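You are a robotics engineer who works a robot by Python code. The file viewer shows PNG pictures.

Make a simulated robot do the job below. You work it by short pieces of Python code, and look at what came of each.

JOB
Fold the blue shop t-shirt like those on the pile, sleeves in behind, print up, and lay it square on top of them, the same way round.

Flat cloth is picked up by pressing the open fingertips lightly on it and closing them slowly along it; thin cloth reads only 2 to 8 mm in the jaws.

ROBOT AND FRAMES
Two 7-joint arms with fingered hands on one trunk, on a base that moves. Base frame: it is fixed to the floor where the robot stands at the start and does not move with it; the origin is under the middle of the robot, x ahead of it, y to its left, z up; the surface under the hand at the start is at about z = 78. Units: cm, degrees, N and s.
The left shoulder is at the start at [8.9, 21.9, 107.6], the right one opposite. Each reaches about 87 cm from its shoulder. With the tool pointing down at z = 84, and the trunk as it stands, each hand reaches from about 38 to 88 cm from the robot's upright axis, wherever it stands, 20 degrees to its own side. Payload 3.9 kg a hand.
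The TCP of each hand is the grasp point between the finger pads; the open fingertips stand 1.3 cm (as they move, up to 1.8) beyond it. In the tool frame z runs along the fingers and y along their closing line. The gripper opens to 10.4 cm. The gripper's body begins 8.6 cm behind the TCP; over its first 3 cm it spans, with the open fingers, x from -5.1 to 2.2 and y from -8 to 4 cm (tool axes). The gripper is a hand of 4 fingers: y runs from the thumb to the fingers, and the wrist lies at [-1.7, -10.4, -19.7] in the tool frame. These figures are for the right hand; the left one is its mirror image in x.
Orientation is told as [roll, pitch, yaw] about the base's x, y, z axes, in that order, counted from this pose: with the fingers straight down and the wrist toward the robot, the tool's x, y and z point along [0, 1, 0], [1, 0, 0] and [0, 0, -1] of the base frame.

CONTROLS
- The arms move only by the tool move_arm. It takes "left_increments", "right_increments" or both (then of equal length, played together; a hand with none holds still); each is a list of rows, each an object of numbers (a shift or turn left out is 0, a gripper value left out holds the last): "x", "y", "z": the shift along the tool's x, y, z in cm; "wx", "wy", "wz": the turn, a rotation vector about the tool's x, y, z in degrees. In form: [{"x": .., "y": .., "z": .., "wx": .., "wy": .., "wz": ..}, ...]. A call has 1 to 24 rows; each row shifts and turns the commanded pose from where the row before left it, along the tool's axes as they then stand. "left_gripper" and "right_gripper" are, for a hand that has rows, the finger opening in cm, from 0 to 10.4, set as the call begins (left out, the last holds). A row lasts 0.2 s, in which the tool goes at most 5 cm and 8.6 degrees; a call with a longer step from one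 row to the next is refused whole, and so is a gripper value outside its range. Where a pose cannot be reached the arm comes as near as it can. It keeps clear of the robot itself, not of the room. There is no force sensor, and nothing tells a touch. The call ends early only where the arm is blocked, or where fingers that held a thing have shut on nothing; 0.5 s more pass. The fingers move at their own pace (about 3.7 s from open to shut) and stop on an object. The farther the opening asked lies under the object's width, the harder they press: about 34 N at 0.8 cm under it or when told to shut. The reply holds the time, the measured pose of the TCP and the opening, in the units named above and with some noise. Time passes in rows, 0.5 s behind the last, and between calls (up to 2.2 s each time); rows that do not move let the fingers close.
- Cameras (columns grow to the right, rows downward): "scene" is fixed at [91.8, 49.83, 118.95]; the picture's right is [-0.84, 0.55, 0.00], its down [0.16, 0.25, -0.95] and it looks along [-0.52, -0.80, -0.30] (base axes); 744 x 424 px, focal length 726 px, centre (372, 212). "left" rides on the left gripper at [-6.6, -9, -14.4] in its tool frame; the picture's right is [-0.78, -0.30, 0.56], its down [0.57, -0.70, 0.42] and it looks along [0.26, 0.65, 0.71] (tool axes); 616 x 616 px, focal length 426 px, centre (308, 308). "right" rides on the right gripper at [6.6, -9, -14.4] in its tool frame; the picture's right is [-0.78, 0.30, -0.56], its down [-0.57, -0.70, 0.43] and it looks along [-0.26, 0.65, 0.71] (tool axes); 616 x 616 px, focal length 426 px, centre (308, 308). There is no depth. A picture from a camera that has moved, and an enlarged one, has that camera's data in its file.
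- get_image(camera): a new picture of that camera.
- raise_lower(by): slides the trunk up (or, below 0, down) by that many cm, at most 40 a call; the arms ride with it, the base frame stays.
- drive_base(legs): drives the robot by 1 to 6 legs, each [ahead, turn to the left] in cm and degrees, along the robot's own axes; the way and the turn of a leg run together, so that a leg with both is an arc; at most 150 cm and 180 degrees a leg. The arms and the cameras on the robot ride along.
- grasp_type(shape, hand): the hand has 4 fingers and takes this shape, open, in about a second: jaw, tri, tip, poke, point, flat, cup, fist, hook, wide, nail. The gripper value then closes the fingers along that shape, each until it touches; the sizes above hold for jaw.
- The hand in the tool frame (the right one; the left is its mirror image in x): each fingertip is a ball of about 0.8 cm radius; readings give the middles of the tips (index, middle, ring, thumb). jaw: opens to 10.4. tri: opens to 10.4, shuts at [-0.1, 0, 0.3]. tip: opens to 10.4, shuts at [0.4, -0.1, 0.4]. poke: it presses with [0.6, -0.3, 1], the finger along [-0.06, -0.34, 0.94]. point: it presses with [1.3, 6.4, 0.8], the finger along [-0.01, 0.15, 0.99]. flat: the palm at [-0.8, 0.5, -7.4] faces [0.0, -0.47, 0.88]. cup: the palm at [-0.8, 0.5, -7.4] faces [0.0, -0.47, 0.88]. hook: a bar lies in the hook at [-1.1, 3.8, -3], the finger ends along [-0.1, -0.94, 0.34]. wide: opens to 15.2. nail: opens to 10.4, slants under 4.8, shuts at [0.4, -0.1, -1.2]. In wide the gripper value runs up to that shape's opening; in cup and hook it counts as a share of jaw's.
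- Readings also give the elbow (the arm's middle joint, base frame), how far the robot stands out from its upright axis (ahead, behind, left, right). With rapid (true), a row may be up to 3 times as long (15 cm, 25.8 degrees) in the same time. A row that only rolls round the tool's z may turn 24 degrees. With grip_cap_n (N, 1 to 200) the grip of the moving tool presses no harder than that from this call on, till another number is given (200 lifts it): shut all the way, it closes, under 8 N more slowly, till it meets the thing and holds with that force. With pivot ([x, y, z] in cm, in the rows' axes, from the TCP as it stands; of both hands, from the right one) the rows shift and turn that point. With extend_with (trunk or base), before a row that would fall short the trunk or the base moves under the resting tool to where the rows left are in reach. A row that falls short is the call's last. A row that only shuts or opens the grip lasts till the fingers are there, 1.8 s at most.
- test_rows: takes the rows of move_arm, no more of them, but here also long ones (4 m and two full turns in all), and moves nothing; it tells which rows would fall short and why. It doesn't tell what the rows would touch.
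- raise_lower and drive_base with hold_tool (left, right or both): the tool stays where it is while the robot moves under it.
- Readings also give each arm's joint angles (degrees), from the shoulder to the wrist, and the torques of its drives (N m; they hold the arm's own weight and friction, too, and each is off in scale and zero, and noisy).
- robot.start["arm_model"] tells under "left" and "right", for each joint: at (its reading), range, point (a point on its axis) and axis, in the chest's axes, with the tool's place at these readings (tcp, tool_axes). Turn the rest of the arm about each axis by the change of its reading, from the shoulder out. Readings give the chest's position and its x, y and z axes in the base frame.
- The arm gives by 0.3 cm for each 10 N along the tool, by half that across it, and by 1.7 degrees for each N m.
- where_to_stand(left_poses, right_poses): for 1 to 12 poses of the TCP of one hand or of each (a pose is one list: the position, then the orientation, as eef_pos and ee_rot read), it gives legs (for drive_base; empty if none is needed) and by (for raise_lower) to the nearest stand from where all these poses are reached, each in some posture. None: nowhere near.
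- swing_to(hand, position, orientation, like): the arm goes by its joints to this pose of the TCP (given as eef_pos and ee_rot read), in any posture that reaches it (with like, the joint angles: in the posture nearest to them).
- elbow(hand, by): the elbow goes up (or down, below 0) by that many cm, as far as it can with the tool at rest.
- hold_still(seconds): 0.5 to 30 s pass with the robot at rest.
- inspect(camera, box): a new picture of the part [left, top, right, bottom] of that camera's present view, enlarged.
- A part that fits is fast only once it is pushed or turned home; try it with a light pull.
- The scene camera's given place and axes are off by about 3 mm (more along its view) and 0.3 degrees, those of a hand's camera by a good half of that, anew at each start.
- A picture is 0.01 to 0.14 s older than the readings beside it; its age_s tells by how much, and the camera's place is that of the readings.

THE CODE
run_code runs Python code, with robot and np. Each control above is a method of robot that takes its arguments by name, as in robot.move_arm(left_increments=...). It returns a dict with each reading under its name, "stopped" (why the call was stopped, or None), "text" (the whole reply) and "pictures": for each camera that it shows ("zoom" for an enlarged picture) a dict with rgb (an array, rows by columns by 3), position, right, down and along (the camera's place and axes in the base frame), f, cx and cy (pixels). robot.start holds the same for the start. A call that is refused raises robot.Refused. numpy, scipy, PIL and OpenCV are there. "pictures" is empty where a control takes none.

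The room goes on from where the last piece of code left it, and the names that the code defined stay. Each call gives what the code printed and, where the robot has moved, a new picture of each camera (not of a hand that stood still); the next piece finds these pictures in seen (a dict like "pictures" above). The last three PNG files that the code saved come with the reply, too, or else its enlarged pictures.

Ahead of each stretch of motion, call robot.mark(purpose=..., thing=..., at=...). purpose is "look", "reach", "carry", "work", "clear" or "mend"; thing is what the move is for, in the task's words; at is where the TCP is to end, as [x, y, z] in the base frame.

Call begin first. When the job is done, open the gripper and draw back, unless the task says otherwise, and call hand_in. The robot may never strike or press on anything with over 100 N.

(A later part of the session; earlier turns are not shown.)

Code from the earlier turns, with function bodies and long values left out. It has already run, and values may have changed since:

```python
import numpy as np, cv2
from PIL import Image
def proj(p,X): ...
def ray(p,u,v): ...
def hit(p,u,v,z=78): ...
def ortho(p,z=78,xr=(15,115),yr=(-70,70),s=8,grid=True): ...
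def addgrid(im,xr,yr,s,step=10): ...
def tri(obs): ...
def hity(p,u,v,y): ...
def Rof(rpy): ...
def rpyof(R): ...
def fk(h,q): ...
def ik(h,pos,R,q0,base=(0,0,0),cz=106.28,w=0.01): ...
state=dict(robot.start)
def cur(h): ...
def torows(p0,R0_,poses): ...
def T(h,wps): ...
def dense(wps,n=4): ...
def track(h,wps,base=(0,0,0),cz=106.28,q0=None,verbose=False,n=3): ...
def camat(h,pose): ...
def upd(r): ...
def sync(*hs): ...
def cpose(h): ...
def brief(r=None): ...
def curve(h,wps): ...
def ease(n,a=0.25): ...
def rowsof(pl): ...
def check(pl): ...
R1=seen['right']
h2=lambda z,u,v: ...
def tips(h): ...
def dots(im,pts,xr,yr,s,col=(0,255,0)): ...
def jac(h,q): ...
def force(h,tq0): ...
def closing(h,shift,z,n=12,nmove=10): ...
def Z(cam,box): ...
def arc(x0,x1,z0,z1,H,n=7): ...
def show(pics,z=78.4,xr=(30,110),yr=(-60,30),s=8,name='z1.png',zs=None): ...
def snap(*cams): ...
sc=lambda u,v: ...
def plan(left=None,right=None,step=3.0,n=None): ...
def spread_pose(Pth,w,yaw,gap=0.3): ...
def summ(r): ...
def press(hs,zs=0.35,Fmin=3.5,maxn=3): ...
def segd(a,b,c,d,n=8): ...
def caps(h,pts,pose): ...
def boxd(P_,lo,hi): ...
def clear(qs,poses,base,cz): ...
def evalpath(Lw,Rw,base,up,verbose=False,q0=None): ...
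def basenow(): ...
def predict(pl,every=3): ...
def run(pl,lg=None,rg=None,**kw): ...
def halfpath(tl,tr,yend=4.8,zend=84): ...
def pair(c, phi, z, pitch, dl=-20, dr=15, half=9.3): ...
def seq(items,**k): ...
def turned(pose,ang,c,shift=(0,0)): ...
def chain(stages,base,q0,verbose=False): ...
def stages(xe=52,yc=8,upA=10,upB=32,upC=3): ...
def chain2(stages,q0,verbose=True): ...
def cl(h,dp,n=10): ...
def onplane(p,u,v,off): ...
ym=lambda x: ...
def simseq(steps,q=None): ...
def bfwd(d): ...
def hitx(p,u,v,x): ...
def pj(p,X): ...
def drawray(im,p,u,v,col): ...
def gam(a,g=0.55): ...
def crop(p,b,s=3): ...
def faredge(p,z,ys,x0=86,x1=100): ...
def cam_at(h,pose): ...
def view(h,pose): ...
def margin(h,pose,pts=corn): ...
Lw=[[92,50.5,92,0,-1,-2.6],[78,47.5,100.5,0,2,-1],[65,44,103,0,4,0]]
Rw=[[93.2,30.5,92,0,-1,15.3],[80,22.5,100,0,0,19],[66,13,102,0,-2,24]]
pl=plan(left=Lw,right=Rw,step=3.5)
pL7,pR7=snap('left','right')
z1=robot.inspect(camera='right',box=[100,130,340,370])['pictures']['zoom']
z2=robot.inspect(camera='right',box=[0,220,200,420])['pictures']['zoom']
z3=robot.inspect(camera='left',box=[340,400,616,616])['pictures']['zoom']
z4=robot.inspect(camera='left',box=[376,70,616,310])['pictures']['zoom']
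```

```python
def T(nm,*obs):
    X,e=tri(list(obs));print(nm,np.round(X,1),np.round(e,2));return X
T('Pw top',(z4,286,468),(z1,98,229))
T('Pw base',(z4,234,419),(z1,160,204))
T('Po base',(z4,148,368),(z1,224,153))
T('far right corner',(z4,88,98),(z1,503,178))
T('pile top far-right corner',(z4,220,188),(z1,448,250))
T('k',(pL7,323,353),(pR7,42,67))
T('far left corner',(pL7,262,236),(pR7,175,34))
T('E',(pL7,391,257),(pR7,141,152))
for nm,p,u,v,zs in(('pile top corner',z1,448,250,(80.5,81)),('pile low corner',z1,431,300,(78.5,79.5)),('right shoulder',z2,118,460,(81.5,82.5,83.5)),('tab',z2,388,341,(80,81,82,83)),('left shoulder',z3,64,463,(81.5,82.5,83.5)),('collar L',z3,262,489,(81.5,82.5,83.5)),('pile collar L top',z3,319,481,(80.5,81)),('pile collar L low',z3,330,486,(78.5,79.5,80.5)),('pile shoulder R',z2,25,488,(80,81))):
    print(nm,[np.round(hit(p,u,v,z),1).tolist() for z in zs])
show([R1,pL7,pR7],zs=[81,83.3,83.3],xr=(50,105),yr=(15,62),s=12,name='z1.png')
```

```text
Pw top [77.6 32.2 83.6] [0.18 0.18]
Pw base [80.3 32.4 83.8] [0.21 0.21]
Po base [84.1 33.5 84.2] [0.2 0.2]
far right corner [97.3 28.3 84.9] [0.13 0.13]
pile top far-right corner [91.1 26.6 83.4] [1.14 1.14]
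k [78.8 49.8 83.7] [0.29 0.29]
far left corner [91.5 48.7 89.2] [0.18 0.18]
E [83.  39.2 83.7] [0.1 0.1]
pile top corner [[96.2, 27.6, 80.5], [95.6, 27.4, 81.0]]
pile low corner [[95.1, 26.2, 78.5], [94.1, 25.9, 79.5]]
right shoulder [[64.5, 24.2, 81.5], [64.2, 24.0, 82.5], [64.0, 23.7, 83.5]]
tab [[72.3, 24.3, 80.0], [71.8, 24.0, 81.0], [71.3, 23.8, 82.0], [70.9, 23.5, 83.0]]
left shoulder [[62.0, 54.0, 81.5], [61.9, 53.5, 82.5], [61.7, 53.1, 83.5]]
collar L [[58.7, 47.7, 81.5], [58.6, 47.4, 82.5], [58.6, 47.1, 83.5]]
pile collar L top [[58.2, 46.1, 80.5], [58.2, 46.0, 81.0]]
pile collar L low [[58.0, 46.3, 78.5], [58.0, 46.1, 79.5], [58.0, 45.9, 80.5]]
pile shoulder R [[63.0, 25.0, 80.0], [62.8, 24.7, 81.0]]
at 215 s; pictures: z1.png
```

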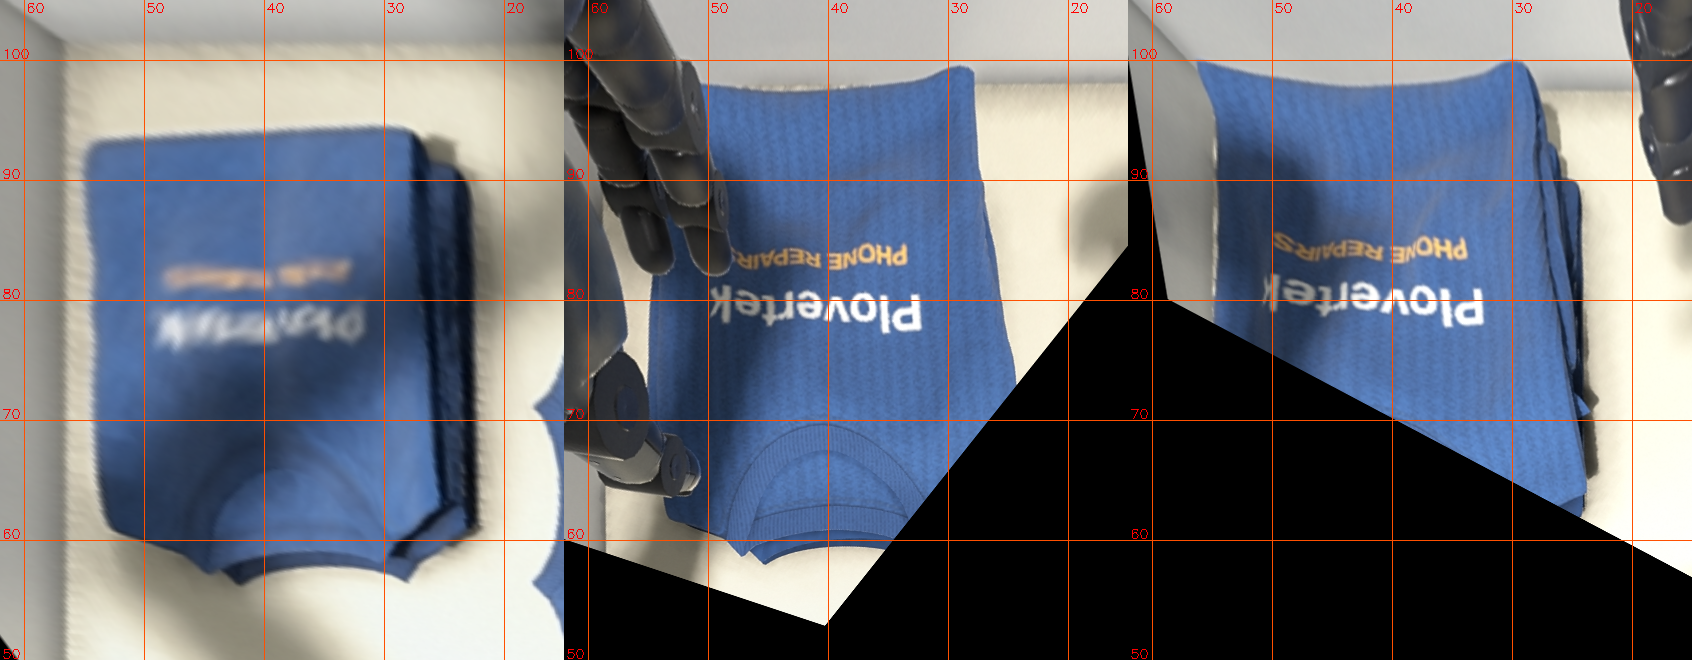

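```python
print(state['left_fingertips'],state['right_fingertips'])
PL=[90.2,51.4,83.7,0,5,-2.6];PR=[91.6,29.0,83.7,0,5,13]
for h,P in(('left',PL),('right',PR)):
    print(h,np.round(np.array(P[:3])+np.array(state[h+'_fingertips'])@Rof(P[3:]).T,1).tolist())
Lw=[[78,48,99,0,4,-1],[88.3,51,92,0,5,-2.6],[90.2,51.4,87.5,0,5,-2.6]]
Rw=[[79,21.5,98.5,0,1,19],[89.7,28,92,0,5,13.5],[91.6,29.0,87.5,0,5,13]]
pl=plan(left=Lw+[PL],right=Rw+[PR],step=3.0)
predict(pl,3)
for h in pl: print(np.round(np.array(pl[h])[-7:,:3],1).tolist())
```

```text
[[-1.01, 4.04, 0.34], [1.11, 4.06, 0.34], [3.01, -0.75, -5.41], [-0.03, -4.16, 0.31]] [[0.99, 4.07, 0.44], [-1.11, 4.1, 0.36], [-3.06, -0.65, -5.4], [-0.02, -4.08, 0.3]]
left [[94.1, 50.2, 83.0], [94.3, 52.3, 83.0], [90.1, 54.4, 89.2], [86.0, 51.6, 83.8]]
right [[95.3, 30.9, 82.9], [95.8, 28.8, 83.0], [92.1, 26.0, 89.1], [87.6, 28.1, 83.8]]
2 [0. 0.] clr [15.7 23.7  3.8] qL [ 37.  54. -11. 114.  61. -95.  21.] qR [  58.   40.  -46.  131.   42. -108.   75.] el [ 33.  52. 102.] [ 66. -20. 104.]
5 [0. 0.] clr [11.9 26.9  6.1] qL [ 49.  47. -21.  91.  56. -86.  12.] qR [ 64.  33. -52. 106.  40. -97.  70.] el [ 39.  50. 103.] [ 67. -15. 105.]
8 [0. 0.] clr [ 8.1 25.5  3.5] qL [ 62.  36. -29.  59.  56. -74.  -1.] qR [ 72.  20. -57.  72.  41. -84.  64.] el [ 46.  45. 105.] [ 66.  -7. 107.]
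11 [0. 0.] clr [ 7.  24.1  3. ] qL [ 64.  29. -33.  41.  56. -63.  -9.] qR [ 71.  13. -62.  56.  40. -72.  63.] el [ 48.  42. 105.] [ 65.  -4. 105.]
12 [0. 0.] clr [ 7.  23.9  3. ] qL [ 64.  28. -33.  39.  57. -61. -10.] qR [ 71.  12. -63.  54.  39. -71.  63.] el [ 48.  41. 105.] [ 64.  -4. 104.]
least clearance (arms, chest, room) [ 7.  20.2  3. ]
[[82.8, 49.5, 96.6], [85.7, 50.3, 94.7], [88.0, 50.9, 92.5], [89.7, 51.3, 89.7], [90.2, 51.4, 86.9], [90.2, 51.4, 85.0], [90.2, 51.4, 83.7]]
[[83.5, 24.3, 96.6], [86.5, 26.1, 94.9], [89.0, 27.6, 92.9], [90.8, 28.6, 90.2], [91.6, 29.0, 87.2], [91.6, 29.0, 85.1], [91.6, 29.0, 83.7]]
at 215 s; pictures: none, as the robot has not moved
```

```python
Lw=[[78,48,99,0,4,-1],[88.6,51,92.5,0,5,-2.6],[90.2,51.4,88.3,0,5,-2.6]]
Rw=[[79,21.5,98.5,0,1,19],[90,28.2,92.5,0,5,13.5],[91.6,29.0,88.3,0,5,13]]
pl=plan(left=Lw+[PL],right=Rw+[PR],step=2.5)
robot.mark(purpose='work',thing='blue shop t-shirt',at=[90.9,40.2,83.7])
r=run(pl);brief()
pL8,pR8=snap('left','right')
show([pL8,pR8],z=82.5,xr=(70,105),yr=(15,62),s=16,name='z1.png')
```

```text
t 218.8 stopped None base [23.4, 3.24, 18.4] chest [23.55, 2.83, 112.32]
left [90.21, 51.35, 83.95] [0.1, 4.8, -2.6] w 6.51 q [64.8, 27.6, -32.8, 37.9, 56.3, -61.3, -10.4] tq [15.45, 9.22, 3.68, 3.75, -0.69, -0.17, 0.08] el [48.69, 41.2, 105.01]
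right [91.93, 29.05, 84.09] [0.0, 4.4, 12.8] w 6.57 q [72.0, 12.6, -64.6, 53.3, 41.0, -69.5, 63.9] tq [13.29, 2.8, 3.95, 2.7, -0.15, 0.0, -0.09] el [64.52, -3.81, 104.9]
at 219 s; pictures: scene, right, left, z1.png
```

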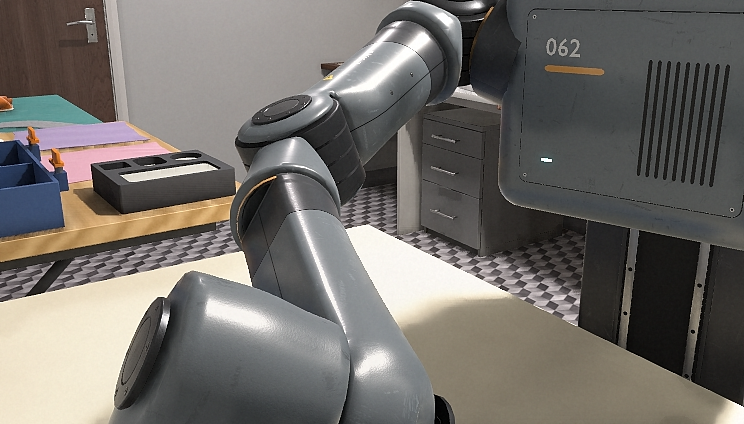

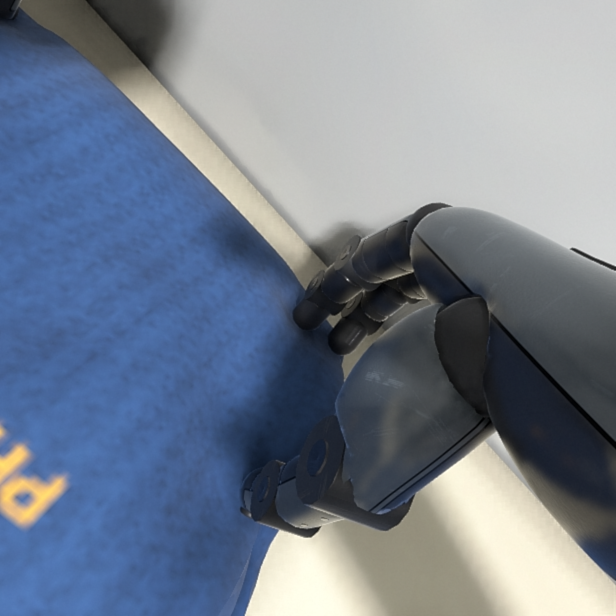

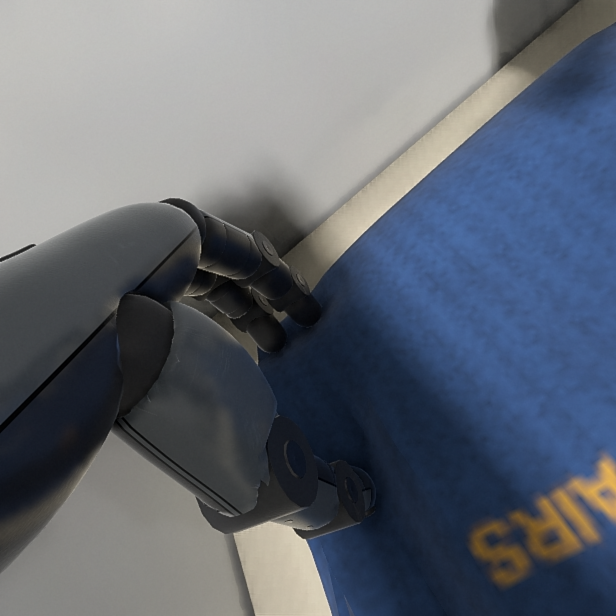

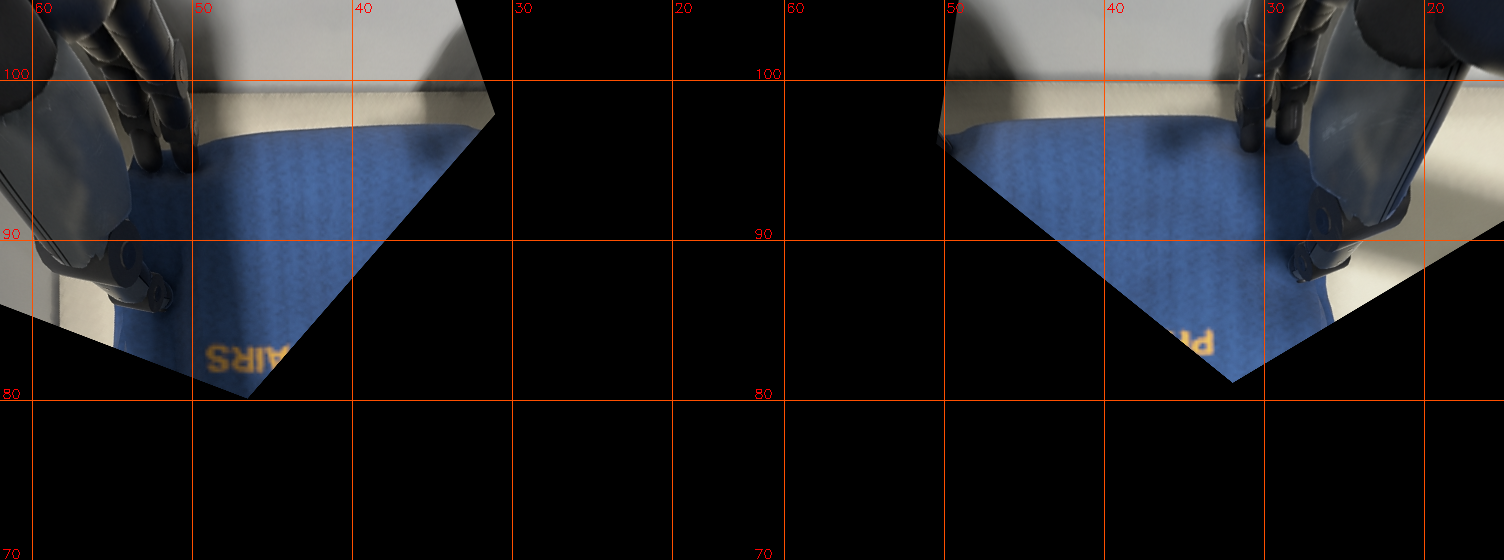

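```python
Lw=[[90.2,51.4,88.3,0,5,-2.6],[88.4,50.8,93,0,5,-2.6],[78,47.5,100.5,0,4,-1],[66,43,103,0,4,0]]
Rw=[[91.6,29.0,88.3,0,5,13],[89.8,28,93,0,4,13.5],[80,21.5,99.5,0,0,19],[68.5,13,101.5,0,-2,25]]
pl=plan(left=Lw,right=Rw,step=2.8)
predict(pl,5)
robot.mark(purpose='clear',thing='blue shop t-shirt',at=[66,43,103])
r=run(pl);brief()
pL9,pR9=snap('left','right')
show([pL9,pR9],z=83.3,xr=(50,105),yr=(15,62),s=14,name='z1.png')
```

```text
4 [0. 0.] clr [ 8.2 26.   4. ] qL [ 62.  37. -28.  62.  55. -77.   0.] qR [ 74.  23. -58.  76.  43. -85.  66.] el [ 46.  45. 106.] [ 67.  -8. 107.]
9 [0. 0.] clr [14.  26.   4.9] qL [ 43.  50. -14. 107.  58. -94.  19.] qR [  62.   41.  -49.  122.   43. -101.   73.] el [ 36.  51. 102.] [ 67. -19. 106.]
13 [0. 0.] clr [17.1 21.   4. ] qL [  32.   54.   -4.  126.   62. -102.   26.] qR [  55.   48.  -44.  142.   46. -107.   76.] el [ 31.  52. 100.] [ 65. -24. 104.]
least clearance (arms, chest, room) [ 7. 21.  3.]
t 222.2 stopped None base [23.39, 3.24, 18.4] chest [23.7, 2.9, 112.4]
left [66.02, 43.03, 102.92] [0.0, 4.1, 0.0] w 6.42 q [31.5, 56.2, -4.8, 126.2, 64.0, -99.5, 27.3] tq [11.7, 9.87, 7.85, 1.76, -0.79, 0.51, 0.06] el [30.71, 52.4, 101.1]
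right [68.71, 13.2, 101.39] [-0.2, -1.9, 24.8] w 6.51 q [56.6, 50.0, -45.4, 141.7, 47.3, -105.4, 77.8] tq [11.48, 2.66, 7.12, 1.08, -0.81, 0.12, -0.08] el [65.58, -24.1, 105.71]
at 222 s; pictures: scene, right, left, z1.png
```

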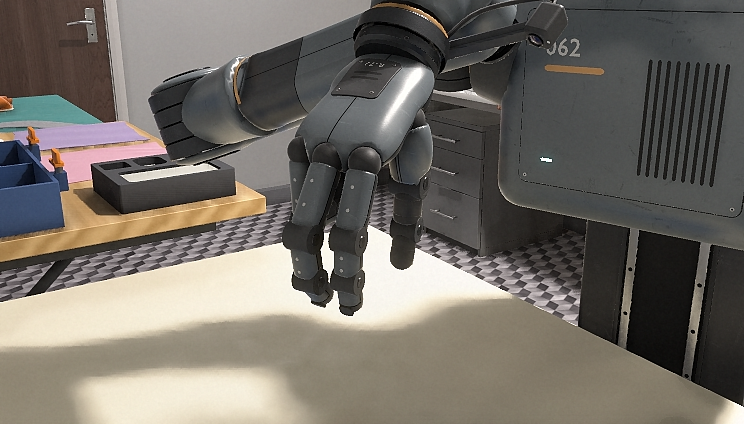

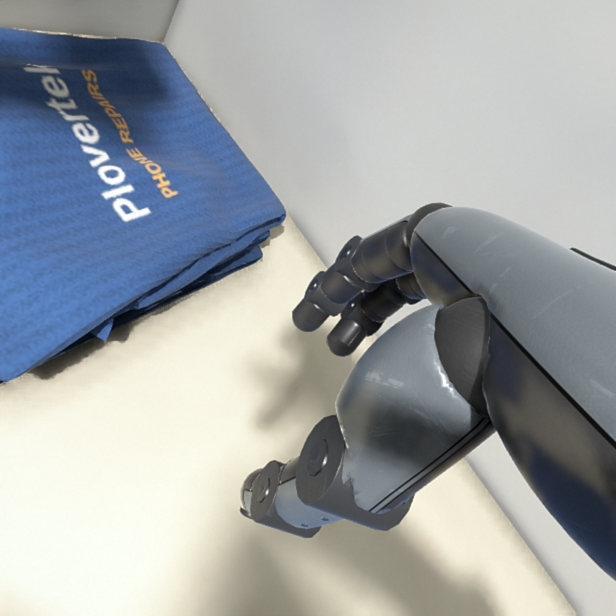

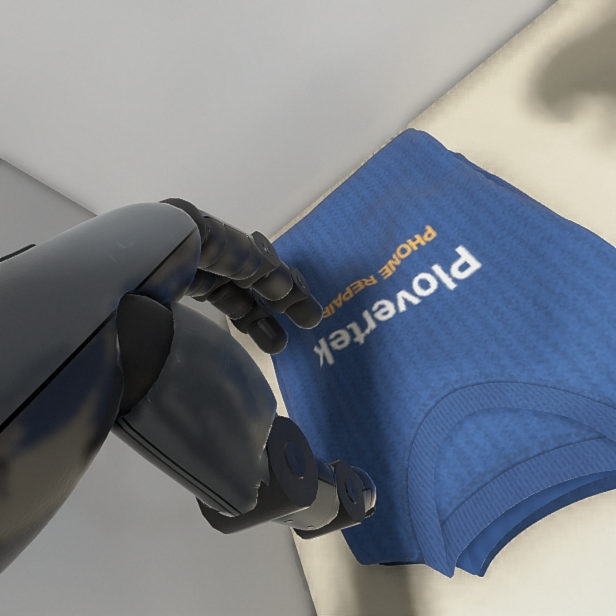

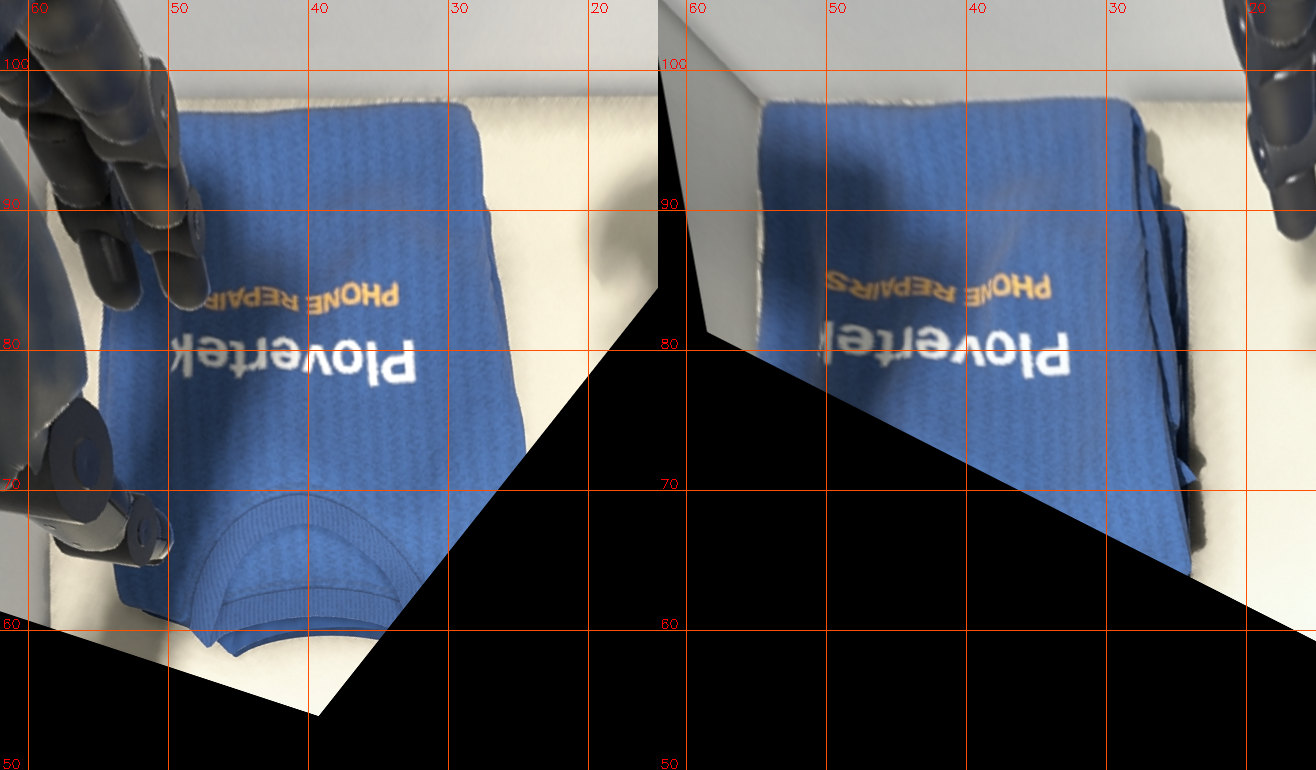

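```python
T('far right corner',(pL9,418,128),(pR9,286,214))
T('Pw top',(pL9,482,264),(pR9,124,222))
print('pile top corner',np.round(hit(pR9,271,232,81),1),'pile low corner',np.round(hit(pR9,262,252,79.5),1))
print('pile collar',np.round(hit(pL9,479,575,81),1),'shirt collar',np.round(hit(pL9,451,578,82.5),1))
s0=robot.start['pictures']['scene']['rgb'];s1=snap('scene')[0]['rgb']
Image.fromarray(np.vstack([s0,s1])).save('a.png')
```

```text
far right corner [96.7 28.  83.5] [0.34 0.34]
Pw top [77.7 32.3 83.8] [0.17 0.17]
pile top corner [96.  27.5 81. ] pile low corner [94.2 26.1 79.5]
pile collar [58.2 45.9 81. ] shirt collar [58.7 47.5 82.5]
at 222 s; pictures: a.png
```

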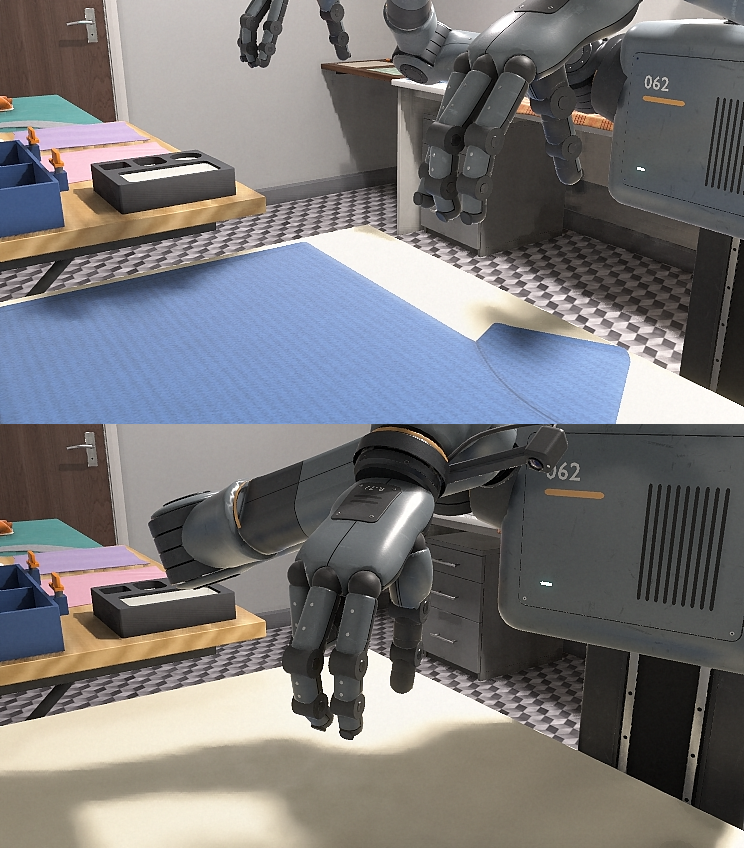

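Request:
hand_in()

```text
Handed in.
```

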